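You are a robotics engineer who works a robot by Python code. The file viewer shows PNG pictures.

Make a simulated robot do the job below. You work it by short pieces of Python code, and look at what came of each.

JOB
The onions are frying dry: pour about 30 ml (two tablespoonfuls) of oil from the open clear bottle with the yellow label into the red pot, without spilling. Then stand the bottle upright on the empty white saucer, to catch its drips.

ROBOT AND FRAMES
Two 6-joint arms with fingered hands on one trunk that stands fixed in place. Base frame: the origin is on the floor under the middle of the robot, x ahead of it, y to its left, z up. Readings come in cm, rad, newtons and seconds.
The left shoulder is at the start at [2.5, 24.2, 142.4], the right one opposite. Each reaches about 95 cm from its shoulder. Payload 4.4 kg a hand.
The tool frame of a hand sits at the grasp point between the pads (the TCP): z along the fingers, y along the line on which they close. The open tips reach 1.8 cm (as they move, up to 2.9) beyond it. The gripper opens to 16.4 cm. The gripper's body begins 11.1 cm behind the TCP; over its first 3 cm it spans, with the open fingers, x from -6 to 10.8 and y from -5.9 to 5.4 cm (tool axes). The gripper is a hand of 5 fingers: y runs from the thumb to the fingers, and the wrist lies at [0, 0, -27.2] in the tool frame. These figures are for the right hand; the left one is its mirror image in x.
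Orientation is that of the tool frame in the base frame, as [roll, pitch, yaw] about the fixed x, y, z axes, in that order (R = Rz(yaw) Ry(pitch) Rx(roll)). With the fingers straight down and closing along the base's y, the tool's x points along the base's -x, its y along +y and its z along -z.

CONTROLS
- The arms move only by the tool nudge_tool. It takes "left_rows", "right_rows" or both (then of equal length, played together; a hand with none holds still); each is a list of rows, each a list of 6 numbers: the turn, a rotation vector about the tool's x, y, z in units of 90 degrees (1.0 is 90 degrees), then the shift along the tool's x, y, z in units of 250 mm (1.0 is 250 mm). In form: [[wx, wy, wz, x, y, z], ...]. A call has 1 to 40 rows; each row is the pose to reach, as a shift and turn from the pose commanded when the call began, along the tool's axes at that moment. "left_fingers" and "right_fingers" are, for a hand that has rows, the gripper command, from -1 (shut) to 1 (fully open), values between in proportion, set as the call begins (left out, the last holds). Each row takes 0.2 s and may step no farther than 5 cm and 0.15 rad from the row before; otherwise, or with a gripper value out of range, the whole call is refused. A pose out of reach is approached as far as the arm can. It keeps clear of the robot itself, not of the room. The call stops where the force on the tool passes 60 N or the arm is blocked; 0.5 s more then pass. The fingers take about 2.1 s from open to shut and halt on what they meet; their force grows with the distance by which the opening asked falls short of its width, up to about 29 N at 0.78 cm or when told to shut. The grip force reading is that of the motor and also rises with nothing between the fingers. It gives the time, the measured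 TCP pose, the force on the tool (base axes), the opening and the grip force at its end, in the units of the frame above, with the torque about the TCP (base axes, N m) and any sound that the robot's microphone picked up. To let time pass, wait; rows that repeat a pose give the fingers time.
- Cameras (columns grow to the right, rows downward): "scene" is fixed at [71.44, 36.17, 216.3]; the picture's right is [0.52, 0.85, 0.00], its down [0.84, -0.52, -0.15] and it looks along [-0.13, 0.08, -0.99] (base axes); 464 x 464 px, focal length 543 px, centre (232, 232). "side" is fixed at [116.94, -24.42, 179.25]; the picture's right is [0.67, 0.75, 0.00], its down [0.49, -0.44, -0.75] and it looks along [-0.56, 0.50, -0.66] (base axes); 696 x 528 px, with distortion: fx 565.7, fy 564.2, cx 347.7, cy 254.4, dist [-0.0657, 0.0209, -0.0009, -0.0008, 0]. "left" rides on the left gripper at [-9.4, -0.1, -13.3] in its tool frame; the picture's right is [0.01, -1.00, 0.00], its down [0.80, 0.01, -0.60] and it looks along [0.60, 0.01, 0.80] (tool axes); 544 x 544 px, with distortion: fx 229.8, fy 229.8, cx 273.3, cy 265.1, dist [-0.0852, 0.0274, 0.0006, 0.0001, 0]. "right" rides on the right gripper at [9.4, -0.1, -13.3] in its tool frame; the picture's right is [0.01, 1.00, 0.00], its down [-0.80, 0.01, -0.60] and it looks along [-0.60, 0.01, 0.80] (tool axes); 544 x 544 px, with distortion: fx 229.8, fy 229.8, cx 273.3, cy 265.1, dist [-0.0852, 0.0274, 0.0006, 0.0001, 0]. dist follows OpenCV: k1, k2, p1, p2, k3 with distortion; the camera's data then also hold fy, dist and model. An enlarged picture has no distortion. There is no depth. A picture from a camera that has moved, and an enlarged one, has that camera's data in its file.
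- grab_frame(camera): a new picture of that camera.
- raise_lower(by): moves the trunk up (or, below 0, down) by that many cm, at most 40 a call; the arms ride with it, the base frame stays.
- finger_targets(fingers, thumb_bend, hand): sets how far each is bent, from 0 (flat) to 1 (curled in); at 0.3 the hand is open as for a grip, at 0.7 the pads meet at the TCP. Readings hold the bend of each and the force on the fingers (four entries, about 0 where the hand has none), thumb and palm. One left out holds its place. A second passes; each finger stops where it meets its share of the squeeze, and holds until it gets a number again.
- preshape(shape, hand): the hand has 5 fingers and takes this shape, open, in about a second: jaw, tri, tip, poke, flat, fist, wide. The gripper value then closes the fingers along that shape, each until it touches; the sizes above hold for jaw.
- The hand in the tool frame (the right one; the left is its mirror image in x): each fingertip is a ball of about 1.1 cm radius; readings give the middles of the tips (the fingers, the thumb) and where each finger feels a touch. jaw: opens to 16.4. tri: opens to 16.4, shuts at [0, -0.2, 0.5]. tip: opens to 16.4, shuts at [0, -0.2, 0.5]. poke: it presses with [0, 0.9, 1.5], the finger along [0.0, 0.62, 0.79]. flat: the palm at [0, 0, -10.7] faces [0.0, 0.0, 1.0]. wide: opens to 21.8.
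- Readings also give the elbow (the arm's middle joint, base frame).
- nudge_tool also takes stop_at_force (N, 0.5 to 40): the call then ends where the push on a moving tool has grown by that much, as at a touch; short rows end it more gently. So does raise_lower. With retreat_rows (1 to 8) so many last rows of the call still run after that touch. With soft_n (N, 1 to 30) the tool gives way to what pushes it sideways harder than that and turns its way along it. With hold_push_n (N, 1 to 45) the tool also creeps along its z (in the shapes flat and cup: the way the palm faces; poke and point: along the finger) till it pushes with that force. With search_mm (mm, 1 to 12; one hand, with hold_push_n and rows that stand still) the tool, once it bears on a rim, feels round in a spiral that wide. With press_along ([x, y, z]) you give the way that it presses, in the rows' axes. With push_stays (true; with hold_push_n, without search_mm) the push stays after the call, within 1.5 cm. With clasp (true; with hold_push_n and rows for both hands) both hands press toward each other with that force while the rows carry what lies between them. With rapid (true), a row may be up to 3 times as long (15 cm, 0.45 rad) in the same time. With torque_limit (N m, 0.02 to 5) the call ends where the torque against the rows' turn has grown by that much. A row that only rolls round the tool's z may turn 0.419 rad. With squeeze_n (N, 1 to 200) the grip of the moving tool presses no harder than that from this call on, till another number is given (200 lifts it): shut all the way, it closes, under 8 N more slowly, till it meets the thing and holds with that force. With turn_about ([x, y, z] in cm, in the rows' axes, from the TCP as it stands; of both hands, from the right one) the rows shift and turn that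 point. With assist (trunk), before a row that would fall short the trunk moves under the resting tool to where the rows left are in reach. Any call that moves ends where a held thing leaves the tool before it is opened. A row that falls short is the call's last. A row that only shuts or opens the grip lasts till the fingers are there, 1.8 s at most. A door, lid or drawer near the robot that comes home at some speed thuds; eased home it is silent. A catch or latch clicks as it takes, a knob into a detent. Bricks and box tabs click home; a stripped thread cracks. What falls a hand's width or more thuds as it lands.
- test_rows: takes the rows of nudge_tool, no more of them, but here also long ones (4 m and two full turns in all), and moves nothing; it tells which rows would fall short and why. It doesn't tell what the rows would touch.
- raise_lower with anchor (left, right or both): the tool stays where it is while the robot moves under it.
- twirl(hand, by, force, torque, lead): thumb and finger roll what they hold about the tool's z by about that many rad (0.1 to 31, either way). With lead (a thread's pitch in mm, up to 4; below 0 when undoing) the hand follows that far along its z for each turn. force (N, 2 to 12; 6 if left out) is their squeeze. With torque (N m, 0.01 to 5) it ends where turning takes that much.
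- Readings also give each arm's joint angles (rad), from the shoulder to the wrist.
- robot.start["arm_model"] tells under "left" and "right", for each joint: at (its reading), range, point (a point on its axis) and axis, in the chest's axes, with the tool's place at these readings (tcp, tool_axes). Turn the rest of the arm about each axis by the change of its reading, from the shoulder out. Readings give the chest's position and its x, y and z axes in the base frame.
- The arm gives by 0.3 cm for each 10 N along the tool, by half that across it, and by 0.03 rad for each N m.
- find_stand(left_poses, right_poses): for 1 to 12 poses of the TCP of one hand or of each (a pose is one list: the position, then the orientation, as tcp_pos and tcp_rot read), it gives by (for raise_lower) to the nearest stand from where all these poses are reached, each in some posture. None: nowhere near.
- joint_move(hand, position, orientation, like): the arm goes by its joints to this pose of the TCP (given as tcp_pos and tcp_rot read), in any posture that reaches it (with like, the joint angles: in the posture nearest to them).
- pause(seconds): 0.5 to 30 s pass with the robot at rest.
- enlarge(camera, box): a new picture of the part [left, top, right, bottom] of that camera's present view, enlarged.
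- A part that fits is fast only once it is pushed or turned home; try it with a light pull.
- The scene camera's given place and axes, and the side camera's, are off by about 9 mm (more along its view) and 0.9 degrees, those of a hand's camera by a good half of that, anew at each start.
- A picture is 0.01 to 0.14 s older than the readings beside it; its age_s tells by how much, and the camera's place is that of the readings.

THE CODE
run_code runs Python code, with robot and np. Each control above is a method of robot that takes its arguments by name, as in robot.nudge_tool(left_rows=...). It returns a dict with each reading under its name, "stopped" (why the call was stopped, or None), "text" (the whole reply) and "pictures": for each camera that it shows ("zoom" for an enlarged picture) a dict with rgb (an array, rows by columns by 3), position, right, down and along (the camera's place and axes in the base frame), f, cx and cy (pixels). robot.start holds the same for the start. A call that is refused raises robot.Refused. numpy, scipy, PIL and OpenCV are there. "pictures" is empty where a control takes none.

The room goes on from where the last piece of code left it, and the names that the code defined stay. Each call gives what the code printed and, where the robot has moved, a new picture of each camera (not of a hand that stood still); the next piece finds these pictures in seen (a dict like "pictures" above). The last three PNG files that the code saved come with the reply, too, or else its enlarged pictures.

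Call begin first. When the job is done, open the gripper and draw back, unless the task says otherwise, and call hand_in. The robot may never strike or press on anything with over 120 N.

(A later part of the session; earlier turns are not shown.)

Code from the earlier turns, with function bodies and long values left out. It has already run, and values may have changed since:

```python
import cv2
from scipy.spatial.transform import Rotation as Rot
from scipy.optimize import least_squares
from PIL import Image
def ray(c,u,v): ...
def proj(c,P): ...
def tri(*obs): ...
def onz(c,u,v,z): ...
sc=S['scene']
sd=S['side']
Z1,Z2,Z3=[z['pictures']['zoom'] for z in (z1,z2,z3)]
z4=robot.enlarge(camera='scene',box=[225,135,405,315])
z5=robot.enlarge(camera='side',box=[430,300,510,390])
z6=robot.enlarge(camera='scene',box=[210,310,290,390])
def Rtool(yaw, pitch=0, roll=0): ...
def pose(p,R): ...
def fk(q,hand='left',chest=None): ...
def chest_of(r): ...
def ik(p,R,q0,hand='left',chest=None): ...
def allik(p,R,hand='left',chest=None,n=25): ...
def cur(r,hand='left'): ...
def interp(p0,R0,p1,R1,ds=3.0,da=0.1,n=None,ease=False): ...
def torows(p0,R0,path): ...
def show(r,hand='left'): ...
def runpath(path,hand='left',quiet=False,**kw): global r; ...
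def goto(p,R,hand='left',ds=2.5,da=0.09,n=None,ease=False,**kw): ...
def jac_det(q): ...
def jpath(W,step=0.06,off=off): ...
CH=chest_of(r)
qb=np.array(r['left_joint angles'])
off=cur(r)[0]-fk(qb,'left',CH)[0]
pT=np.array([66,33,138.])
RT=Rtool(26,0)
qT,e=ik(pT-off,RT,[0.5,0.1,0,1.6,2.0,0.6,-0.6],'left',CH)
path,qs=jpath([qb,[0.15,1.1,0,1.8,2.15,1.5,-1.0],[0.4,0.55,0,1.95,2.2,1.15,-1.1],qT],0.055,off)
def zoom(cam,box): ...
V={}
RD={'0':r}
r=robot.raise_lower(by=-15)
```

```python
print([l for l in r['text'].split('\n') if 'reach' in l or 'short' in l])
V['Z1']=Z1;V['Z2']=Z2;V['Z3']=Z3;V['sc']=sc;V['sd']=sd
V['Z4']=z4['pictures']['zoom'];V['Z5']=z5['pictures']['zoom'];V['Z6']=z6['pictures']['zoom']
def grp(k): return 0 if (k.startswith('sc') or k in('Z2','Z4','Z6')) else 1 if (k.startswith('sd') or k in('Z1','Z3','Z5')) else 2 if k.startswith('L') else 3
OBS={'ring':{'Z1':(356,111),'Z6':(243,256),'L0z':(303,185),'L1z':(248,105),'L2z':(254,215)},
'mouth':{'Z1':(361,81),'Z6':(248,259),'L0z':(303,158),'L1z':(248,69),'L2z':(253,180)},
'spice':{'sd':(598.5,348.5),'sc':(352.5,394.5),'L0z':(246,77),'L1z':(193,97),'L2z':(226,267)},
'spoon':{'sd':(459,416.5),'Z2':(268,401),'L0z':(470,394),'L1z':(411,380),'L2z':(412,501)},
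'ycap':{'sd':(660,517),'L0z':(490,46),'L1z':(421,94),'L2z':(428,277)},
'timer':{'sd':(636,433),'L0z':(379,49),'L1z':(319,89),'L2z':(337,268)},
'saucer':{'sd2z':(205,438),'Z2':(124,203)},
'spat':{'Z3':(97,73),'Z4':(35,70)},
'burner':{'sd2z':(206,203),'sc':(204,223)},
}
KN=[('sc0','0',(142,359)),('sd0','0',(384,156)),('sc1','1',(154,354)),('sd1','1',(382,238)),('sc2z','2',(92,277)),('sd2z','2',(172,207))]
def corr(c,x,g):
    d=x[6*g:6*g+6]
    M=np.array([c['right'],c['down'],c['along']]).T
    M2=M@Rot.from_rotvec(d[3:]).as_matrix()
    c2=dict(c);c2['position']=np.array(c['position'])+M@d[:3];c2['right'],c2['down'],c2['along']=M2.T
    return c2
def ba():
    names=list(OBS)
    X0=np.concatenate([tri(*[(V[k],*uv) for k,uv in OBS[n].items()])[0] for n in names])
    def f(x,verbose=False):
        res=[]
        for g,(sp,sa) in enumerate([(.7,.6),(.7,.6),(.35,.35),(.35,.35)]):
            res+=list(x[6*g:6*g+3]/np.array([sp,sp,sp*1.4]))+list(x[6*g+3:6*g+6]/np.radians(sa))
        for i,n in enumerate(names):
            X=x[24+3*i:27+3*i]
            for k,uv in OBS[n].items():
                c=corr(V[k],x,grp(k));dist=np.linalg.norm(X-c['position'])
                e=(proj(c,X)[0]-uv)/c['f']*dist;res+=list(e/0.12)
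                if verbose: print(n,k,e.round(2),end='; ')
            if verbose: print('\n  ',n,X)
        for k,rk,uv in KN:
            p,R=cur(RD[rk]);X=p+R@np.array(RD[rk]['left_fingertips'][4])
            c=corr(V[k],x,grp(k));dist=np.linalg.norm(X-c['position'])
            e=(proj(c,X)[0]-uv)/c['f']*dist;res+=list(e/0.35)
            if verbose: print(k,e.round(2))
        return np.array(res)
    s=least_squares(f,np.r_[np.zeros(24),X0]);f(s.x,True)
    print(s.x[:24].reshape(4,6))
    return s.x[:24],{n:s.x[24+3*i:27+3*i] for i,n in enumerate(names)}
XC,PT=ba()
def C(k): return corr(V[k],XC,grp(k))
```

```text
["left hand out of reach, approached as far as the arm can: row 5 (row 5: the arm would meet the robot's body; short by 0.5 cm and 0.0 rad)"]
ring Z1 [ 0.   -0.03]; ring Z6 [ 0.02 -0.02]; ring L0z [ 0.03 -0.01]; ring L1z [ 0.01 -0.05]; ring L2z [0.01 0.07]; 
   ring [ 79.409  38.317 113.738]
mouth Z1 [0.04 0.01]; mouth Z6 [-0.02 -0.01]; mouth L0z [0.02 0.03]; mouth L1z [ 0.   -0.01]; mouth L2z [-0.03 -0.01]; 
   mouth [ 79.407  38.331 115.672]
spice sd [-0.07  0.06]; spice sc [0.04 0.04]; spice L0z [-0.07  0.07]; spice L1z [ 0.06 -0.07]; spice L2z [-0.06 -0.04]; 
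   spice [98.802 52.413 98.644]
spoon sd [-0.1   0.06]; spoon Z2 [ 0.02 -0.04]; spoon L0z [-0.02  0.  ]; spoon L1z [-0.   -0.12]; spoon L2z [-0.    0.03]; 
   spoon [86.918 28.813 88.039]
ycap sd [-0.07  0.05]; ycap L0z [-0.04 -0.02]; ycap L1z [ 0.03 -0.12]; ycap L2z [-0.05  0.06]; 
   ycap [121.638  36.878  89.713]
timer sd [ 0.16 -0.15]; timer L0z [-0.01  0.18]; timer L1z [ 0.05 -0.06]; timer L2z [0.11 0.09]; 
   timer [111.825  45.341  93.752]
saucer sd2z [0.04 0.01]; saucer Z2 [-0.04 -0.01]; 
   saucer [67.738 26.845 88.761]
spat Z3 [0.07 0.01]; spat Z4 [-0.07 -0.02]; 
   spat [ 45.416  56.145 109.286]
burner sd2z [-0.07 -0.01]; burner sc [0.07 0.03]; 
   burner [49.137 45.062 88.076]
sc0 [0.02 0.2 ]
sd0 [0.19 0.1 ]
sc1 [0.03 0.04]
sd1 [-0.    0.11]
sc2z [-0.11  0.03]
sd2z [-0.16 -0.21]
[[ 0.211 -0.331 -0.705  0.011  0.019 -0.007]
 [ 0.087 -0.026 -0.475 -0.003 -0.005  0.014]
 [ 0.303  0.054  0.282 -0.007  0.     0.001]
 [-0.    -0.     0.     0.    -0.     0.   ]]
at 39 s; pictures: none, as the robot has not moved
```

```python
def fitcircle(obs,x0):
    def f(x):
        res=[]
        for k,pts in obs.items():
            for uv in pts:
                P=onz(C(k),*uv,x[2]);res.append(np.hypot(*(P[:2]-x[:2]))-x[3])
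        return res
    s=least_squares(f,x0);return s.x,np.round(s.fun,2)
POT,e=fitcircle({'Z4':[(52,232),(419,235),(237,53),(237,413),(107,102),(365,365),(107,362)],'Z3':[(149,180),(556,225),(335,80),(390,322),(250,292),(500,299),(460,110),(220,97)]},[65,63,103,14]);print('pot',POT,e)
SAU,e=fitcircle({'Z2':[(29,203),(218,203),(124,108),(124,299)],'sd2z':[(103,425),(309,430),(200,348),(205,510)]},[67,27,90,7]);print('saucer',SAU,e)
SAUi,e=fitcircle({'Z2':[(81,203),(167,203),(124,159),(124,247)],'sd2z':[(158,437),(252,438),(205,402),(205,474)]},[67,27,90,3]);print('saucer in',SAUi,e)
print('handle',tri((C('sc2z'),355,160),(C('L2z'),84,412)),tri((C('sc2z'),415,186),(C('L2z'),98,345)),tri((C('sc2z'),415,186),(C('sd2z'),550,228)))
print('counter corner',tri((C('sd2z'),76,344),(C('sc2z'),95,124)))
print('onion',tri((C('Z4'),297,164),(C('Z3'),378,241)),tri((C('Z4'),320,211),(C('Z3'),420,272)))
B=PT['mouth'][:2].copy()
def onaxis(k,uv,off=(0,0)):
    p,d=ray(C(k),*uv);b=np.r_[B+off,0];A=np.c_[d,-np.array([0,0,1])];s=np.linalg.lstsq(A,b-p,rcond=None)[0];P=p+d*s[0];return round(P[2],2),round(np.hypot(*(P[:2]-B-off)),2)
for uv in [(223,180),(283,180),(219,215),(290,215),(222,232),(283,232),(205,285),(305,285),(189,335),(325,330),(195,390),(323,390),(208,510),(317,510)]:
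    print(uv,onaxis('L2z',uv))
for uv in [(186,300),(99,235),(235,377),(362,240),(205,102),(130,155),(300,155),(320,325),(150,335)]:
    print(uv,onz(C('Z6'),*uv,105)[:2]-B)
```

```text
pot [ 64.395  64.271 104.157  15.131] [ 0.05 -0.06 -0.01 -0.19 -0.02 -0.11  0.16  0.01  0.09 -0.    0.04 -0.12
  0.13  0.08 -0.05]
saucer [67.724 26.924 90.19   7.468] [-0.06  0.06 -0.05 -0.01  0.11 -0.01 -0.01 -0.03]
saucer in [67.731 26.855 88.834  3.419] [-0.03  0.06  0.03  0.06  0.09 -0.   -0.1  -0.11]
handle (array([ 72.798,  47.169, 102.093]), [0.02, 0.02]) (array([ 78.202,  50.702, 102.623]), [0.25, 0.25]) (array([ 78.105,  51.011, 101.729]), [0.03, 0.03])
counter corner (array([54.569, 25.681, 89.103]), [0.05, 0.05])
onion (array([61.278, 75.772, 90.879]), [0.08, 0.08]) (array([66.064, 75.243, 90.626]), [0.06, 0.06])
(223, 180) (np.float64(115.73), np.float64(1.48))
(283, 180) (np.float64(115.64), np.float64(1.54))
(219, 215) (np.float64(113.91), np.float64(1.81))
(290, 215) (np.float64(113.79), np.float64(1.89))
(222, 232) (np.float64(112.96), np.float64(1.72))
(283, 232) (np.float64(112.84), np.float64(1.52))
(205, 285) (np.float64(109.92), np.float64(2.89))
(305, 285) (np.float64(109.68), np.float64(2.73))
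(189, 335) (np.float64(106.81), np.float64(4.1))
(325, 330) (np.float64(106.78), np.float64(3.95))
(195, 390) (np.float64(102.69), np.float64(4.15))
(323, 390) (np.float64(102.23), np.float64(3.98))
(208, 510) (np.float64(91.31), np.float64(4.3))
(317, 510) (np.float64(90.59), np.float64(3.9))
(186, 300) [ 0.944 -2.359]
(99, 235) [-2.511 -3.802]
(235, 377) [ 4.041 -2.26 ]
(362, 240) [2.387 3.947]
(205, 102) [-4.491  1.731]
(130, 155) [-4.292 -1.463]
(300, 155) [-1.21   3.625]
(320, 325) [4.079 1.177]
(150, 335) [ 1.306 -4.04 ]
at 39 s; pictures: none, as the robot has not moved
```

```python
def rsq(a,rc,yaw,z,cen,n=12):
    pts=[]
    for k,(sx,sy) in enumerate([(1,1),(-1,1),(-1,-1),(1,-1)]):
        for t in np.linspace(0,np.pi/2,n):
            pts.append([sx*(a-rc)+rc*np.cos(t+k*np.pi/2),sy*(a-rc)+rc*np.sin(t+k*np.pi/2)])
    pts=np.array(pts);c,s=np.cos(np.radians(yaw)),np.sin(np.radians(yaw))
    pts=pts@np.array([[c,s],[-s,c]])+cen
    return np.c_[pts,np.full(len(pts),z)]
def overlay(c,curves,name,scale=2,crop=None):
    im=cv2.resize(np.ascontiguousarray(c['rgb']),None,fx=scale,fy=scale,interpolation=cv2.INTER_CUBIC)
    cols=[(255,0,0),(0,255,0),(0,255,255),(255,0,255),(0,80,255)]
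    for i,P in enumerate(curves):
        uv=proj(c,P)*scale
        for u in uv: cv2.circle(im,(int(round(u[0])),int(round(u[1]))),1,cols[i%5],-1)
    if crop: im=im[crop[1]*scale:crop[3]*scale,crop[0]*scale:crop[2]*scale]
    Image.fromarray(im).save(name)
# label edges seen from the hand camera: near top edge
zs=[106.5,102,95,88.4]
cv=[rsq(3.85,2.2,24,z,B) for z in zs]
overlay(C('Z6'),cv,'a.png');overlay(C('Z1'),cv,'b.png',crop=(180,40,480,510));overlay(C('L1z'),cv,'c.png',crop=(130,40,370,490))
```

```text
at 39 s; pictures: a.png, b.png, c.png
```

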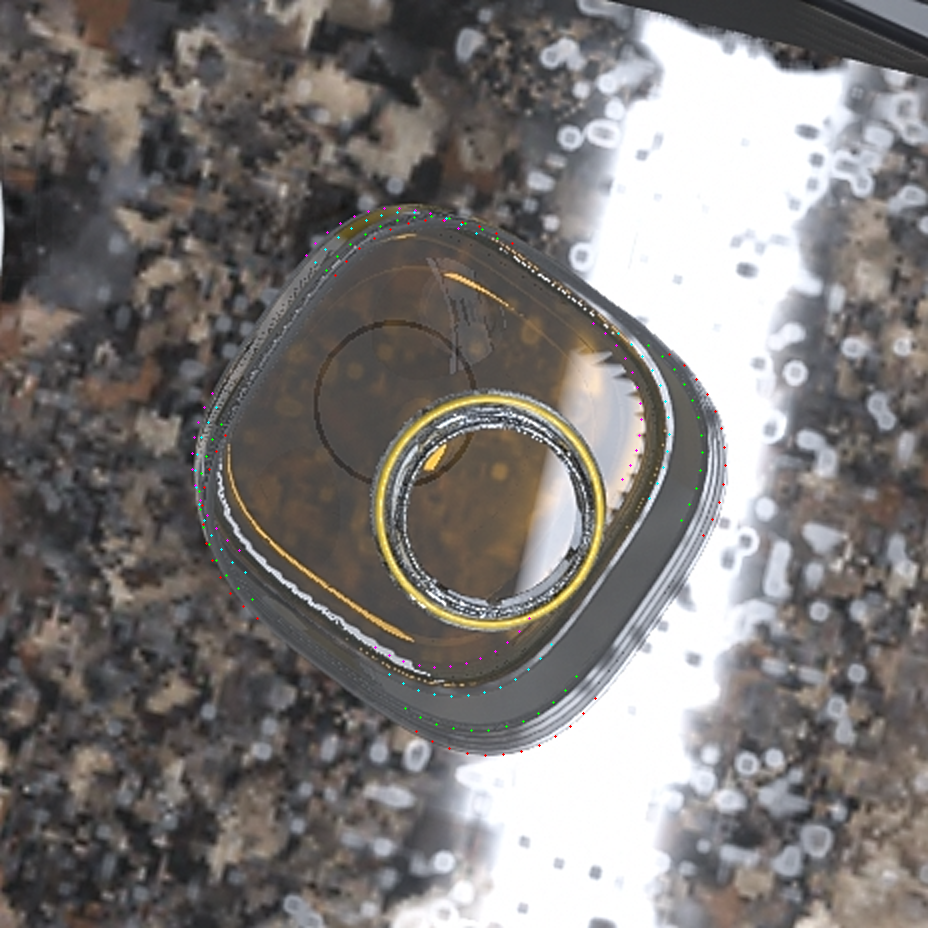

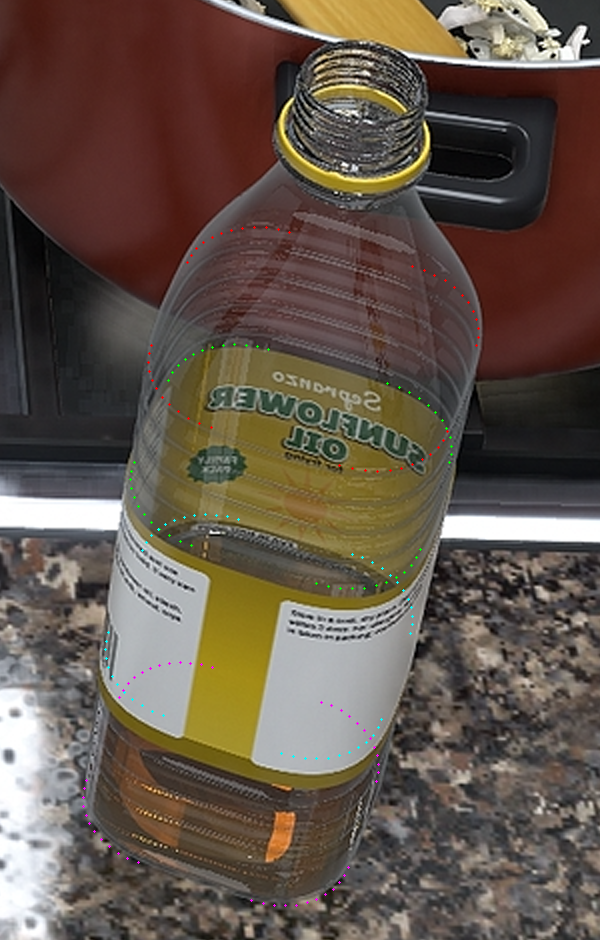

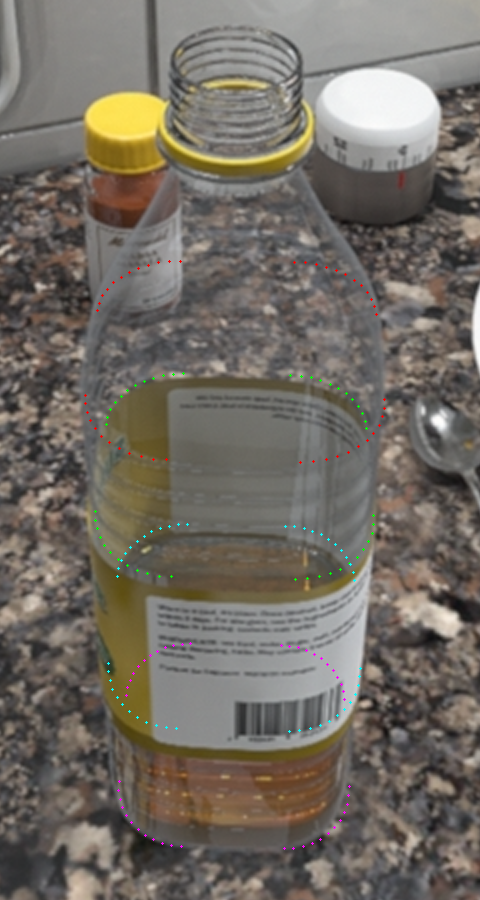

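```python
ZC=88.4;HB=27.3
# inner volume model, s = height above the base
prof_s=[0.15,0.8,17.6,18.6,20,21.4,23,24.4,25,27.3];prof_a=[3.3,3.8,3.8,3.7,3.35,2.75,2.0,1.45,1.3,1.3];prof_n=[3.6,3.6,3.6,3.5,3.2,2.8,2.3,2,2,2]
g=np.arange(-3.95,4,0.1);ss=np.arange(0.2,27.3,0.1)
GX,GY,GS=np.meshgrid(g,g,ss,indexing='ij')
A_=np.interp(GS,prof_s,prof_a);N_=np.interp(GS,prof_s,prof_n)
ins=(np.abs(GX/A_)**N_+np.abs(GY/A_)**N_)<=1
vy=GY[ins]+np.random.uniform(-.05,.05,ins.sum());vs=GS[ins]
print('capacity',ins.sum()*1e-3,'area',ins[:,:,50].sum()*0.01)
def hold(th):
    t=np.radians(th);h=vs*np.cos(t)-vy*np.sin(t);hl=27.3*np.cos(t)-1.3*np.sin(t)
    return (h<hl).sum()*1e-3
for th in range(84,99): print(th,round(hold(th)),end=' | ')
print()
CH=chest_of(r);p0,R0=cur(r)
u=np.array([np.cos(np.radians(23)),np.sin(np.radians(23)),0]);G=np.r_[B,104.2]
seq=[(G-8*u+[0,0,14],Rtool(23)),(G-8*u,Rtool(23)),(G,Rtool(23)),(G+[0,0,20],Rtool(23)),([78,50,124],Rtool(50)),([77,54,114],Rtool(50,0,93)),([78,50,124],Rtool(50)),([74,33,112],Rtool(15)),([67.7,26.9,104.7],Rtool(0)),([58,26.9,104.7],Rtool(0)),([58,26.9,125],Rtool(0))]
seq=[(np.array(p,float),R) for p,R in seq]
q=np.array(r['left_joint angles']);off=p0-fk(q,'left',CH)[0]
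for p,R in seq:
    q,e=ik(p-off,R,q,'left',CH);print(p,q,round(e,2),fk(q,'left',CH)[2][3])
print(robot.test_rows(left_rows=torows(p0,R0,seq))['text'])
```

```text
capacity 1138.016 area 52.84
84 624 | 85 576 | 86 529 | 87 481 | 88 434 | 89 387 | 90 340 | 91 294 | 92 248 | 93 203 | 94 159 | 95 119 | 96 85 | 97 61 | 98 44 | 
[ 72.043  35.205 118.2  ] [ 0.47   0.227  0.     1.935  2.623  0.986 -1.005] 0.0 [21.613 30.416 98.011]
[ 72.043  35.205 104.2  ] [ 0.286  0.114  0.     1.733  2.332  0.648 -0.737] 0.0 [15.217 27.428 94.471]
[ 79.407  38.331 104.2  ] [ 0.47   0.227  0.     1.439  2.306  0.591 -0.567] 0.0 [21.595 30.444 98.005]
[ 79.407  38.331 124.2  ] [ 0.703  0.382  0.     1.681  2.746  0.983 -0.956] 0.0 [ 28.524  34.042 104.707]
[ 78.  50. 124.] [ 0.829  0.396  0.     1.397  2.326  1.172 -0.674] 0.0 [ 31.673  33.447 108.221]
[ 77.  54. 114.] [0.672 0.41  0.    1.334 2.255 1.037 1.143] 0.0 [ 27.645  35.199 104.332]
[ 78.  50. 124.] [ 0.829  0.396  0.     1.397  2.326  1.172 -0.674] 0.0 [ 31.673  33.447 108.221]
[ 74.  33. 112.] [ 0.385  0.217  0.     1.837  2.706  0.744 -1.007] 0.0 [18.783 30.541 96.48 ]
[ 67.7  26.9 104.7] [ 0.125  0.058  0.     1.911  2.862  0.43  -1.257] 2.78 [ 9.455 25.941 92.766]
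[ 58.   26.9 104.7] [-0.107 -0.047  0.     2.122  2.862  0.38  -1.355] 5.15 [ 1.112 22.492 92.1  ]
[ 58.   26.9 125. ] [ 0.368 -0.045  0.     2.505  2.862  1.269 -1.51 ] 4.88 [17.491 21.489 95.293]
left hand would fall short: row 9, 10, 11 (row 9: joint 4 at its end (1 is at the shoulder); short by 3.5 cm and 0.105 rad; another posture of the arm reaches the last pose; with assist the robot looks for a place from which the rows are in reach)
left fingertips at the last pose, as now bent (base frame): [[58.7, 36.3, 129.2], [58.7, 36.3, 126.3], [58.7, 36.3, 123.5], [58.7, 36.3, 120.6], [58.4, 17.3, 124.9]]
at 39 s; pictures: scene, side
```

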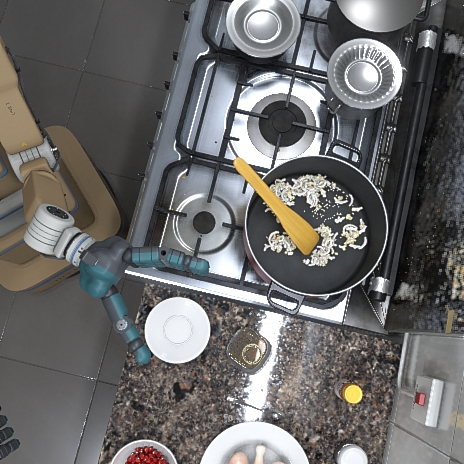

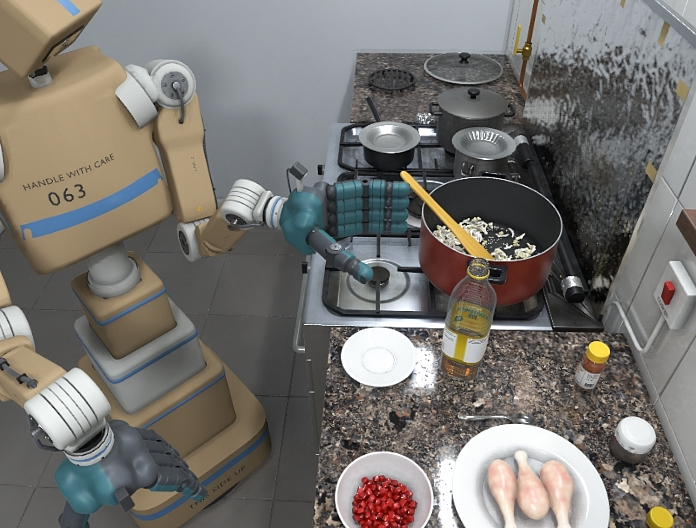

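```python
for yw in (8,11,14):
    uu=np.array([np.cos(np.radians(yw)),np.sin(np.radians(yw)),0]);Sp=np.array([67.7,26.9,104.7])
    seq=[(G-8*u+[0,0,8],Rtool(23)),(Sp+[0,0,5],Rtool(yw)),(Sp,Rtool(yw)),(Sp-7*uu,Rtool(yw)),(Sp-7*uu+[0,0,12],Rtool(yw+5))]
    print(yw,robot.test_rows(left_rows=torows(p0,R0,seq))['text'].split('\n')[0])
goto(G-10*u+[0,0,13],Rtool(23),ds=1.5,left_fingers=0.45)
print(r['left_fingertips'])
goto(G-10*u+[0,0,0],Rtool(23),ds=1.5,stop_at_force=8)
print(r['left_fingertips'])
V['L3']=robot.grab_frame(camera='left')['pictures']['left'];RD['3']=r
V['L3z']=zoom('left',[150,60,400,390])
V['sc3z']=zoom('scene',[140,260,320,400])
```

```text
8 left hand would fall short: row 5 (row 5: the arm would meet the robot's body; short by 7.4 cm and 0.052 rad; the last pose is in reach with the trunk moved by -5.0 cm; with assist the robot looks for a place from which the rows are in reach)
11 left hand would fall short: row 4, 5 (row 4: the arm would meet the robot's body; short by 1.6 cm and 0.0 rad; the last pose is in reach with the trunk moved by -10.0 cm; with assist the robot looks for a place from which the rows are in reach)
14 left hand would fall short: row 4, 5 (row 4: the arm would meet the robot's body; short by 3.9 cm and 0.0 rad; the last pose is in reach with the trunk moved by -15.0 cm; with assist the robot looks for a place from which the rows are in reach)
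t 40.9 stop None pos [70.34, 34.61, 117.04] rot [-2.997, 1.569, -2.596] F [0.2, 0.2, -0.1] None T [-0.01, 0.03, -0.04] w 12.22 q [0.415, 0.18, 0.0, 1.986, 2.59, 0.967, -1.025]
[[-4.37, 7.14, 0.7], [-1.38, 7.09, 0.76], [1.45, 7.1, 0.71], [4.38, 7.1, 0.68], [0.04, -7.54, 0.39]]
t 46.7 stop None pos [70.25, 34.36, 104.17] rot [2.659, 1.569, 3.061] F [0.1, -0.1, 0.0] None T [-0.03, 0.01, -0.02] w 11.92 q [0.243, 0.072, 0.0, 1.791, 2.316, 0.644, -0.77]
[[-4.31, 7.04, 0.61], [-1.35, 7.03, 0.72], [1.45, 7.05, 0.65], [4.37, 7.03, 0.65], [-0.03, -7.31, 0.46]]
at 47 s; pictures: scene, left, side, 072_zoom.png, 073_zoom.png
```

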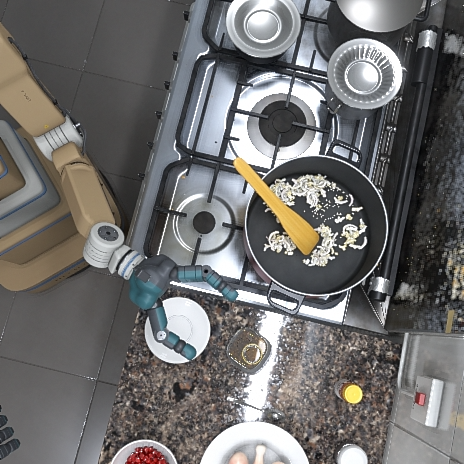

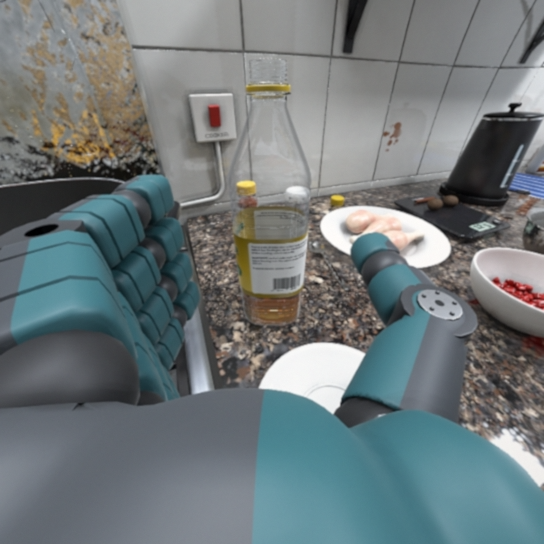

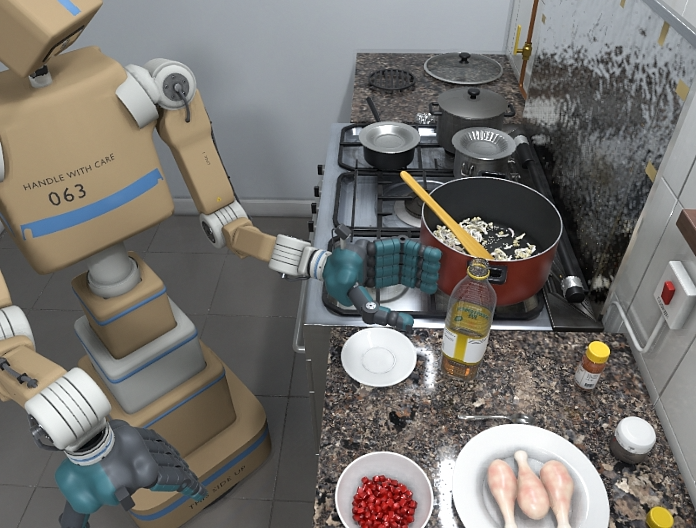

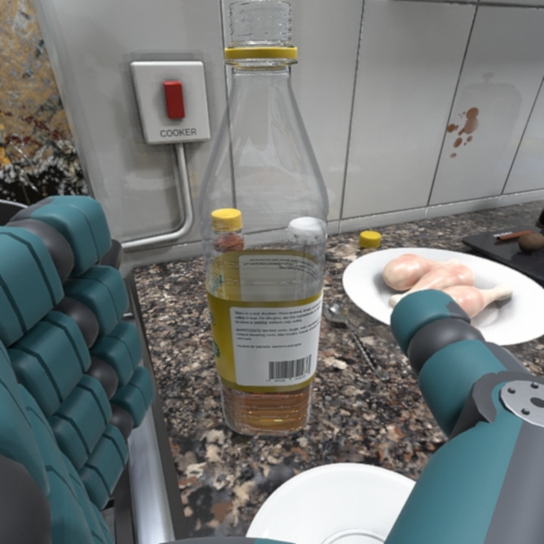

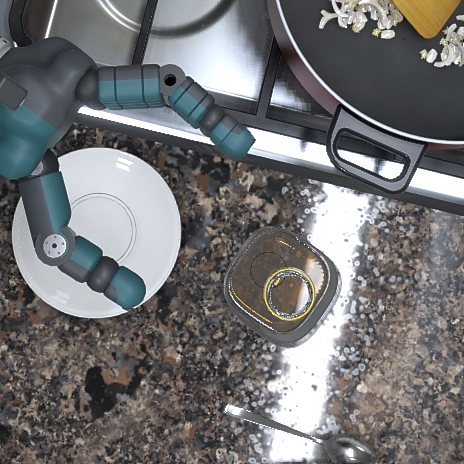

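```python
OBS['ring']['L3z']=(261,53);OBS['spice']['L3z']=(227,213);OBS['ycap']['L3z']=(370,235);OBS['timer']['L3z']=(307,221)
KN.append(('sc3z','3',(130,293)))
XC,PT=ba();B=(PT['mouth'][:2]+PT['ring'][:2])/2
p,R=cur(r);print('bottle in tool',R.T@(np.r_[B,104.2]-p))
G=np.r_[B,104.2]-0.3*u+0.1*Rtool(23)[:,1]
goto(G,Rtool(23),ds=1.0,stop_at_force=4)
p,R=cur(r);print('bottle in tool',R.T@(np.r_[B,104.2]-p))
V['sc4z']=zoom('scene',[180,270,320,400])
```

```text
ring Z1 [-0.02 -0.08]; ring Z6 [ 0.   -0.03]; ring L0z [0.02 0.03]; ring L1z [ 0.05 -0.1 ]; ring L2z [ 0.04 -0.05]; ring L3z [-0.02  0.1 ]; 
   ring [ 79.362  38.159 113.883]
mouth Z1 [0.04 0.03]; mouth Z6 [ 0.   -0.02]; mouth L0z [-0.    0.09]; mouth L1z [ 0.02 -0.01]; mouth L2z [-0.01 -0.06]; 
   mouth [ 79.389  38.21  115.717]
spice sd [-0.07  0.15]; spice sc [0.   0.07]; spice L0z [-0.06  0.14]; spice L1z [ 0.12 -0.05]; spice L2z [-0.01 -0.07]; spice L3z [-0.23 -0.08]; 
   spice [98.741 52.075 98.742]
spoon sd [-0.1   0.06]; spoon Z2 [ 0.03 -0.04]; spoon L0z [-0.06  0.05]; spoon L1z [ 0.02 -0.12]; spoon L2z [ 0.02 -0.01]; 
   spoon [86.837 28.649 88.309]
ycap sd [-0.07  0.09]; ycap L0z [-0.07  0.06]; ycap L1z [ 0.06 -0.11]; ycap L2z [-0.01  0.03]; ycap L3z [-0.08 -0.06]; 
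   ycap [121.375  36.563  89.942]
timer sd [ 0.17 -0.26]; timer L0z [-0.04  0.15]; timer L1z [ 0.08 -0.18]; timer L2z [ 0.14 -0.08]; timer L3z [0.08 0.33]; 
   timer [111.593  45.012  94.102]
saucer sd2z [0.04 0.01]; saucer Z2 [-0.04 -0.01]; 
   saucer [67.744 26.741 89.024]
spat Z3 [0.08 0.01]; spat Z4 [-0.07 -0.03]; 
   spat [ 45.608  55.99  109.381]
burner sd2z [-0.07 -0.01]; burner sc [0.06 0.02]; 
   burner [49.285 44.91  88.316]
sc0 [0.04 0.22]
sd0 [0.19 0.07]
sc1 [0.09 0.04]
sd1 [0.02 0.14]
sc2z [-0.06  0.03]
sd2z [-0.15 -0.15]
sc3z [ 0.05 -0.09]
[[ 0.282 -0.324 -0.292  0.01   0.018 -0.004]
 [ 0.044 -0.12  -0.057 -0.003 -0.004  0.016]
 [ 0.263  0.016  0.407 -0.008  0.004  0.001]
 [-0.    -0.     0.     0.     0.    -0.   ]]
bottle in tool [-0.046 -0.051  9.894]
t 51.6 stop None pos [78.77, 38.14, 104.33] rot [2.81, 1.571, -3.071] F [-0.1, 0.1, -0.4] None T [-0.01, -0.01, 0.0] w 11.92 q [0.456, 0.218, 0.0, 1.468, 2.304, 0.599, -0.581]
bottle in tool [ 0.13  -0.196  0.574]
at 52 s; pictures: scene, left, side, 076_zoom.png
```

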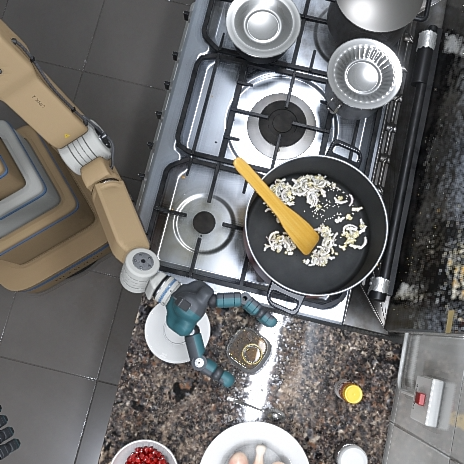

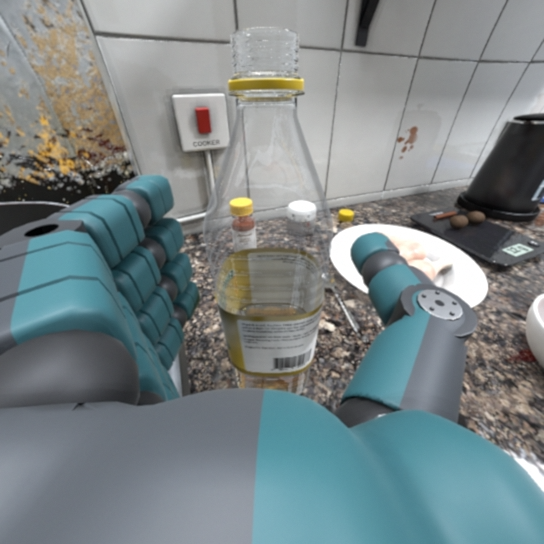

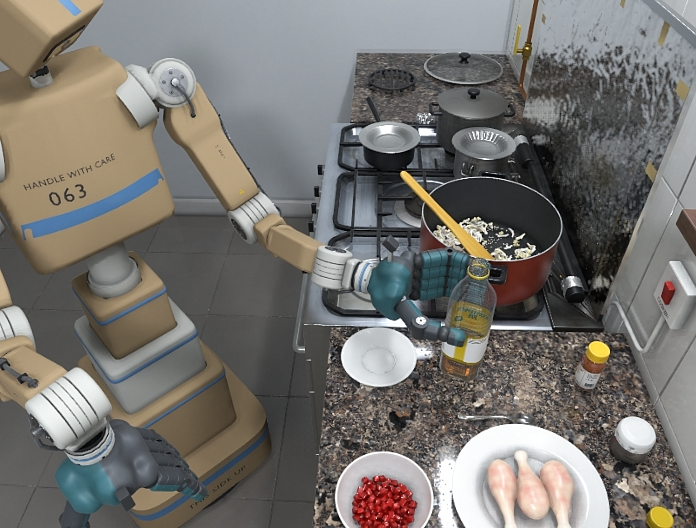

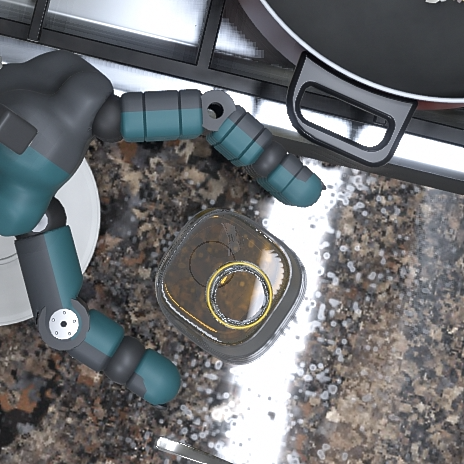

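```python
goto(G+0.4*u,Rtool(23),n=2)
r=robot.pause(seconds=10);show(r);F0=np.array(r['left_mean force'])
V['L4z']=zoom('left',[200,230,340,400])
V['sd4z']=zoom('side',[430,320,510,390])
r=robot.nudge_tool(left_rows=[[0]*6]*10,left_fingers=-1,squeeze_n=16);print(r['text'])
V['sc5z']=zoom('scene',[180,270,320,400])
```

```text
t 52.2 stop None pos [79.58, 38.17, 104.12] rot [2.671, 1.569, 3.073] F [0.2, 0.2, 0.0] None T [0.01, -0.01, 0.02] w 11.92 q [0.475, 0.22, 0.0, 1.428, 2.281, 0.586, -0.55]
t 62.2 stop None pos [79.54, 38.15, 104.12] rot [2.735, 1.569, 3.14] F [-0.9, 0.4, 0.5] [0.01, 0.01, 0.06] T [-0.02, 0.0, -0.02] w 11.92 q [0.475, 0.22, 0.0, 1.429, 2.283, 0.586, -0.552]
clock: 66.6
left_tcp_pos: [79.55, 38.21, 104.15]
left_tcp_rot: [2.411, 1.569, 2.815]
left_ft_force: [0.6, 0.2, 0.2]
left_mean force: [-0.08, 0.25, 0.0]
left_torque: [0.05, 0.04, 0.0]
left_width: 7.14
left_finger_force: 16.3
left_shape: jaw
left_bend: [0.53, 0.52]
left_finger forces: [0.0, 6.4, 5.2, 4.3, 15.8, 0.1]
left_fingertips: [[-4.27, 4.6, 0.69], [-1.34, 4.52, 0.74], [1.38, 4.54, 0.69], [4.27, 4.62, 0.7], [-0.03, -5.13, 0.28]]
left_touch: [-, [-1.44, 3.82, 0.66], [1.4, 3.68, 0.67], [4.27, 3.65, 0.67], [-0.03, -3.84, 0.25]]
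left_joint angles: [0.475, 0.222, 0.0, 1.431, 2.288, 0.588, -0.557]
left_elbow: [21.65, 30.59, 98.05]
right_tcp_pos: [66.24, -24.16, 95.08]
right_tcp_rot: [-3.139, -0.001, -3.14]
right_ft_force: [0.4, -0.1, 0.0]
right_mean force: [-0.02, -0.13, 0.01]
right_torque: [0.01, -0.02, -0.01]
right_width: 16.4
right_finger_force: 0.1
right_shape: jaw
right_bend: [0.3, 0.3]
right_finger forces: [0.0, 0.0, 0.0, 0.0, 0.0, 0.0]
right_fingertips: [[4.32, 9.31, 0.66], [1.39, 9.33, 0.74], [-1.45, 9.32, 0.68], [-4.34, 9.33, 0.67], [-0.01, -9.56, 0.4]]
right_joint angles: [0.979, 0.279, 0.0, 1.087, 0.319, -2.021, -1.405]
right_elbow: [35.03, -28.5, 111.14]
left joints allow a turn about the tool's z of: [2.443, -3.491]
trunk travel left (down, up): [-52.5, 21.7]
chest position: [1.46, 0.04, 127.41]
chest axes: [[0.9998, 0.0, -0.0221], [0.0, 1.0, -0.0005], [0.0221, 0.0005, 0.9998]]
at 67 s; pictures: scene, left, side, 080_zoom.png, 081_zoom.png, 083_zoom.png
```

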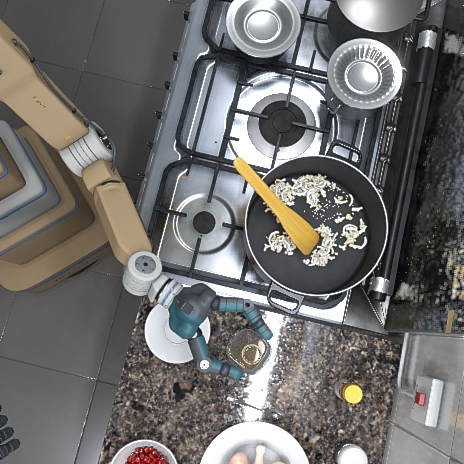

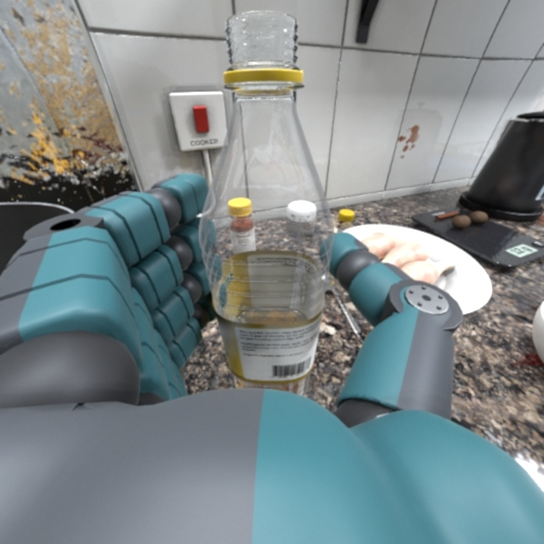

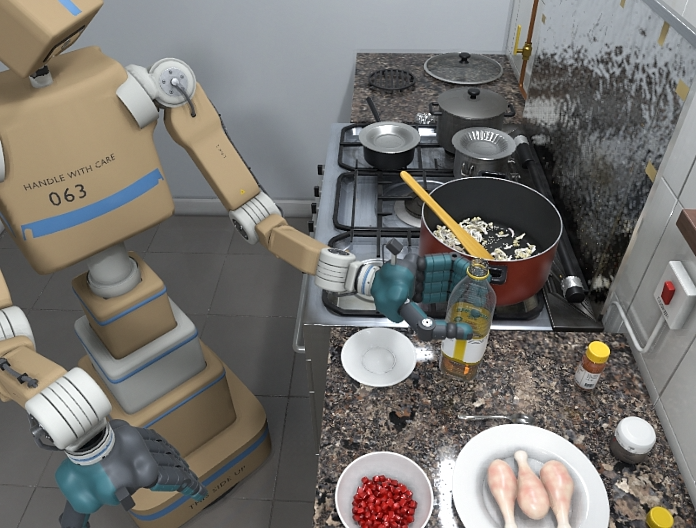

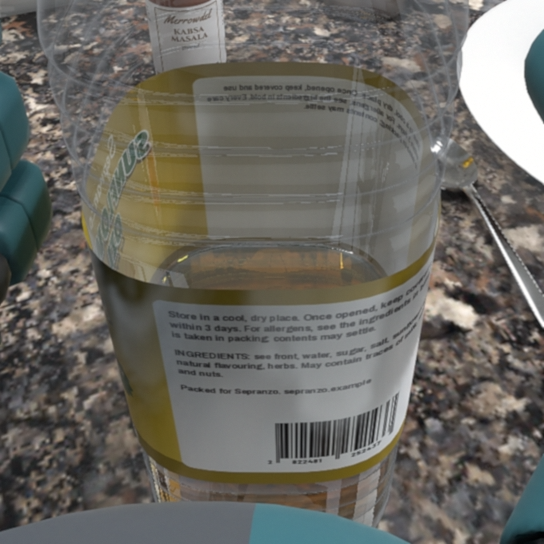

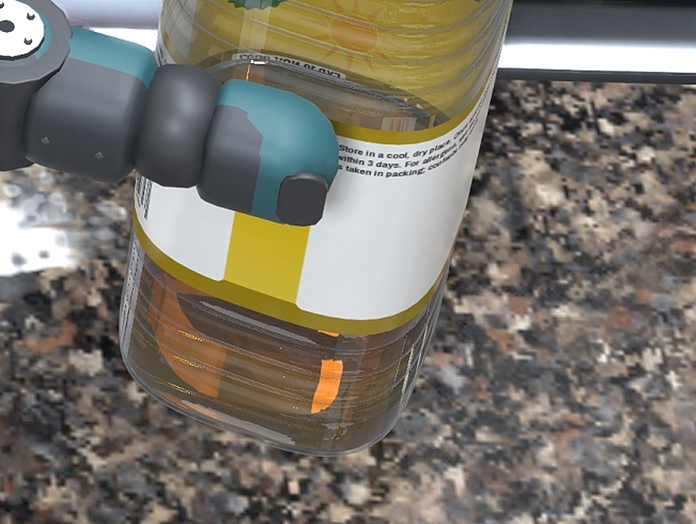

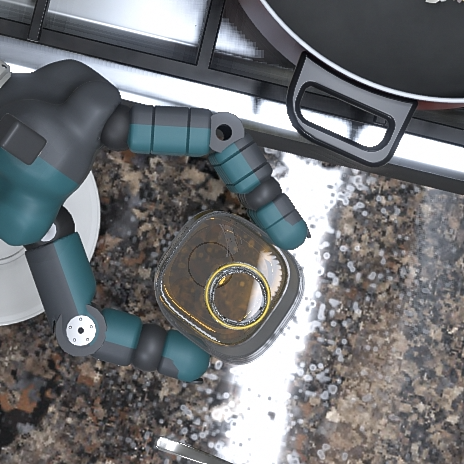

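```python
RD['g']=r;V['Lg']=seen['left'];PG,RG=cur(r)
goto(PG+[0,0,3],Rtool(23),ds=0.6)
print(r['left_finger forces'],r['left_touch'])
goto(PG+[-1.5,0,15],Rtool(23),n=14,ease=True)
r=robot.pause(seconds=2)
r=robot.pause(seconds=30);show(r);W0=[np.array(r['left_mean force'])]
print(r['left_finger forces'],r['left_touch'],r['left_fingertips'])
RD['5']=r;V['L5z']=zoom('left',[200,230,340,400]);V['L5n']=zoom('left',[190,0,340,150])
V['sd5z']=zoom('side',[400,130,560,320])
```

```text
t 68.0 stop None pos [79.51, 38.21, 107.23] rot [2.703, 1.566, 3.106] F [-0.8, -0.3, -3.7] None T [0.05, 0.0, -0.01] w 7.14 q [0.494, 0.243, 0.0, 1.494, 2.391, 0.644, -0.66]
[0.1, 6.4, 5.4, 4.3, 15.9, 0.0] [None, [-1.38, 3.72, 0.51], [1.39, 3.68, 0.63], [4.34, 3.7, 0.68], [-0.04, -3.88, 0.25]]
t 71.1 stop None pos [78.09, 38.26, 119.1] rot [-0.241, 1.561, 0.155] F [0.9, -0.4, -2.7] None T [0.04, 0.0, -0.01] w 7.14 q [0.585, 0.335, 0.0, 1.717, 2.669, 0.894, -0.909]
t 103.1 stop None pos [78.12, 38.3, 119.11] rot [-0.268, 1.563, 0.128] F [0.4, -0.6, -4.0] [-0.04, 0.03, -3.08] T [0.01, -0.01, 0.01] w 7.14 q [0.585, 0.335, 0.0, 1.716, 2.67, 0.892, -0.908]
[0.1, 6.0, 4.9, 3.9, 14.6, 0.0] [None, [-1.41, 3.8, 0.59], [1.38, 3.71, 0.55], [4.2, 3.65, 0.63], [0.0, -4.03, 0.16]] [[-4.27, 4.6, 0.69], [-1.34, 4.52, 0.74], [1.38, 4.54, 0.69], [4.27, 4.62, 0.7], [-0.03, -5.13, 0.28]]
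at 103 s; pictures: scene, left, side, 089_zoom.png, 090_zoom.png, 091_zoom.png
```

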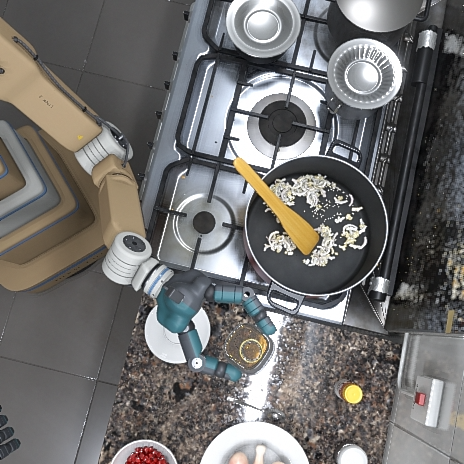

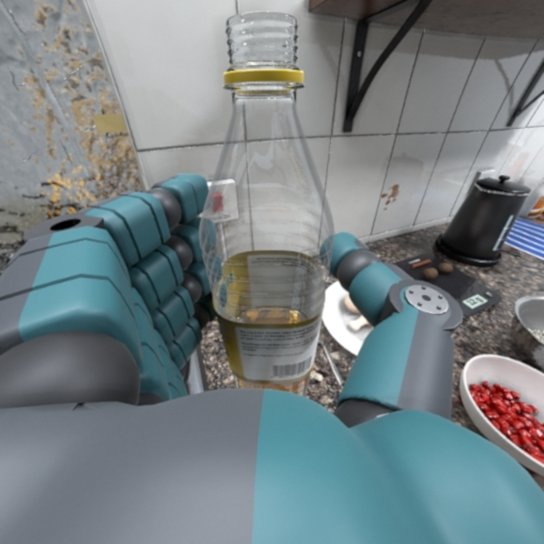

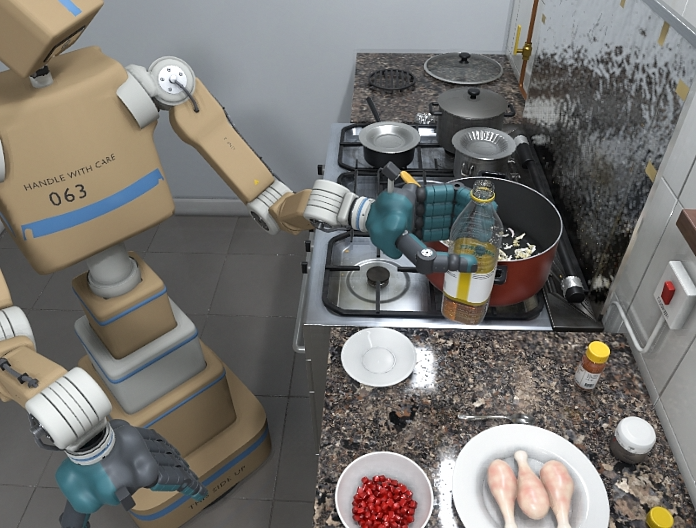

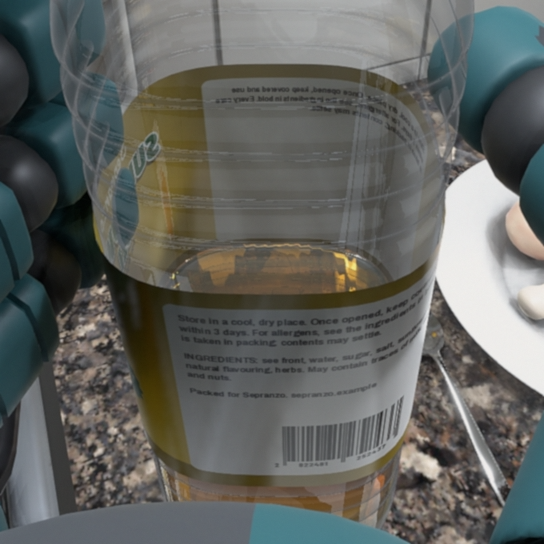

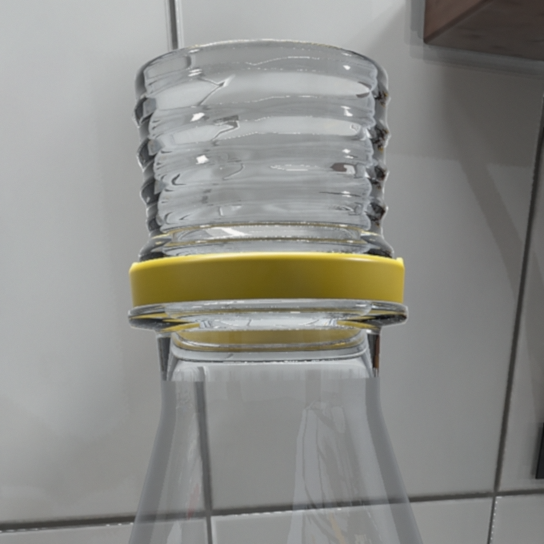

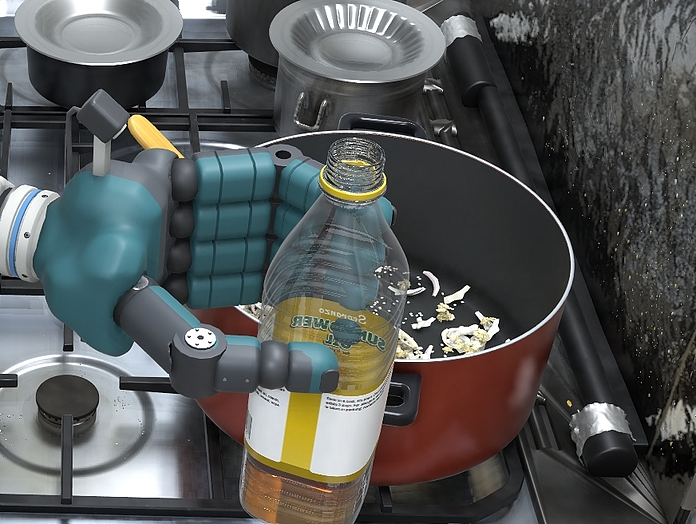

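```python
POT,e=fitcircle({'Z4':[(52,232),(419,235),(237,53),(237,413),(107,102),(365,365),(107,362)],'Z3':[(149,180),(556,225),(335,80),(390,322),(250,292),(500,299),(460,110),(220,97)]},[65,63,103,14]);print('pot',POT)
for uv in [(243,265),(210,308),(300,290),(290,280),(260,280)]: print(uv,onz(C('Z4'),*uv,91))
MT=RG.T@(np.r_[B,PT['mouth'][2]]-PG);print('mouth in tool',MT)
LIP=MT+np.array([0,1.3,0])
YW=48
LP=np.array([70.0,65.0,112.8])
def pourpose(th,dz=0):
    R=Rtool(YW,0,th);return LP+[0,0,dz]-R@LIP,R
print('lip from centre',np.hypot(*(LP[:2]-POT[:2])))
p0,R0=cur(r);p1,R1=pourpose(70,5.5)
print(p1,pourpose(92)[0])
path=interp(p0,R0,p0+[0,0,4],Rtool(30),n=6,ease=True)+interp(p0+[0,0,4],Rtool(30),p1,R1,n=32,ease=True)
# lowest points of bottle and hand on the way
probe=np.array([[15.8,3.9,0],[15.8,-3.9,0],[-5.4,8,-6],[5.4,8,-6],[-5.4,6,1],[6,5.5,-12],[-11.6,1.6,0]])
for p,R in path[::4]+[path[-1],pourpose(80,2),pourpose(93)]:
    Q=probe@R.T+p;print(p,'z',Q[:,2].round(1),'r',np.hypot(*(Q[:,:2]-POT[:2]).T).round(0))
print(robot.test_rows(left_rows=torows(p0,R0,path+[pourpose(80,2),pourpose(95)]))['text'].split('\n')[0])
runpath(path)
print(r['left_finger forces'],r['left_touch'])
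```

```text
pot [ 64.514  64.001 104.273  15.044]
(243, 265) [66.724 66.019 91.   ]
(210, 308) [68.483 61.318 91.   ]
(300, 290) [71.345 69.218 91.   ]
(290, 280) [70.104 68.94  91.   ]
(260, 280) [68.686 66.598 91.   ]
mouth in tool [-11.567   0.059  -0.186]
lip from centre 5.576403542697793
[ 78.547  57.554 115.621] [ 78.68   57.435 114.562]
[ 78.12   38.3   119.378] z [103.6 103.6 124.7 113.9 124.8 113.3 131. ] r [25. 33. 21. 21. 23. 25. 27.]
[ 78.12   38.3   122.842] z [107.  107.  128.2 117.4 128.2 116.8 134.4] r [25. 33. 22. 22. 23. 27. 27.]
[ 78.129  38.715 122.949] z [107.1 107.3 128.1 117.3 128.2 116.8 134.5] r [25. 33. 22. 22. 23. 27. 27.]
[ 78.169  40.485 122.26 ] z [106.1 107.1 126.4 115.7 126.8 115.3 133.5] r [25. 33. 20. 21. 20. 26. 24.]
[ 78.233  43.389 121.131] z [104.9 107.4 123.5 113.3 124.4 113.2 131.6] r [26. 33. 17. 20. 17. 25. 20.]
[ 78.313  46.983 119.732] z [104.2 108.3 119.9 110.7 121.2 111.2 128.8] r [27. 34. 13. 19. 14. 23. 14.]
[ 78.396  50.722 118.278] z [104.4 109.9 116.1 108.5 117.9 109.6 125.3] r [28. 33. 11. 18. 11. 22. 10.]
[ 78.469  54.034 116.99 ] z [105.2 111.7 113.  107.2 114.9 108.8 121.9] r [28. 32.  9. 17. 10. 21.  7.]
[ 78.522  56.417 116.063] z [106.1 113.2 110.9 106.5 112.8 108.5 119.3] r [29. 32.  7. 17.  9. 20.  6.]
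[ 78.546  57.508 115.639] z [106.5 113.9 110.  106.3 111.9 108.4 118.1] r [29. 31.  7. 17.  9. 20.  6.]
[ 78.547  57.554 115.621] z [106.6 113.9 110.  106.3 111.8 108.4 118.1] r [29. 31.  7. 17.  9. 20.  6.]
[ 78.765  57.358 114.13 ] z [107.5 115.2 107.2 105.3 109.2 107.7 114.6] r [30. 32.  8. 19. 10. 21.  6.]
[ 78.656  57.457 114.762] z [111.7 119.5 106.5 107.1 108.5 109.6 112.6] r [31. 31. 10. 21. 11. 22.  6.]
every row is in reach
t 110.9 stop None pos [78.49, 57.68, 115.47] rot [-1.579, 0.352, -0.733] F [0.4, -0.8, -2.8] None T [0.17, 0.17, -0.01] w 7.14 q [0.703, 0.497, 0.0, 1.279, 2.356, 0.972, 0.731]
[0.0, 6.2, 5.8, 5.4, 14.6, 0.0] [None, [-1.35, 3.8, 0.58], [1.41, 3.8, 0.64], [4.25, 3.67, 0.6], [0.11, -4.03, 0.15]]
at 111 s; pictures: scene, left, side
```

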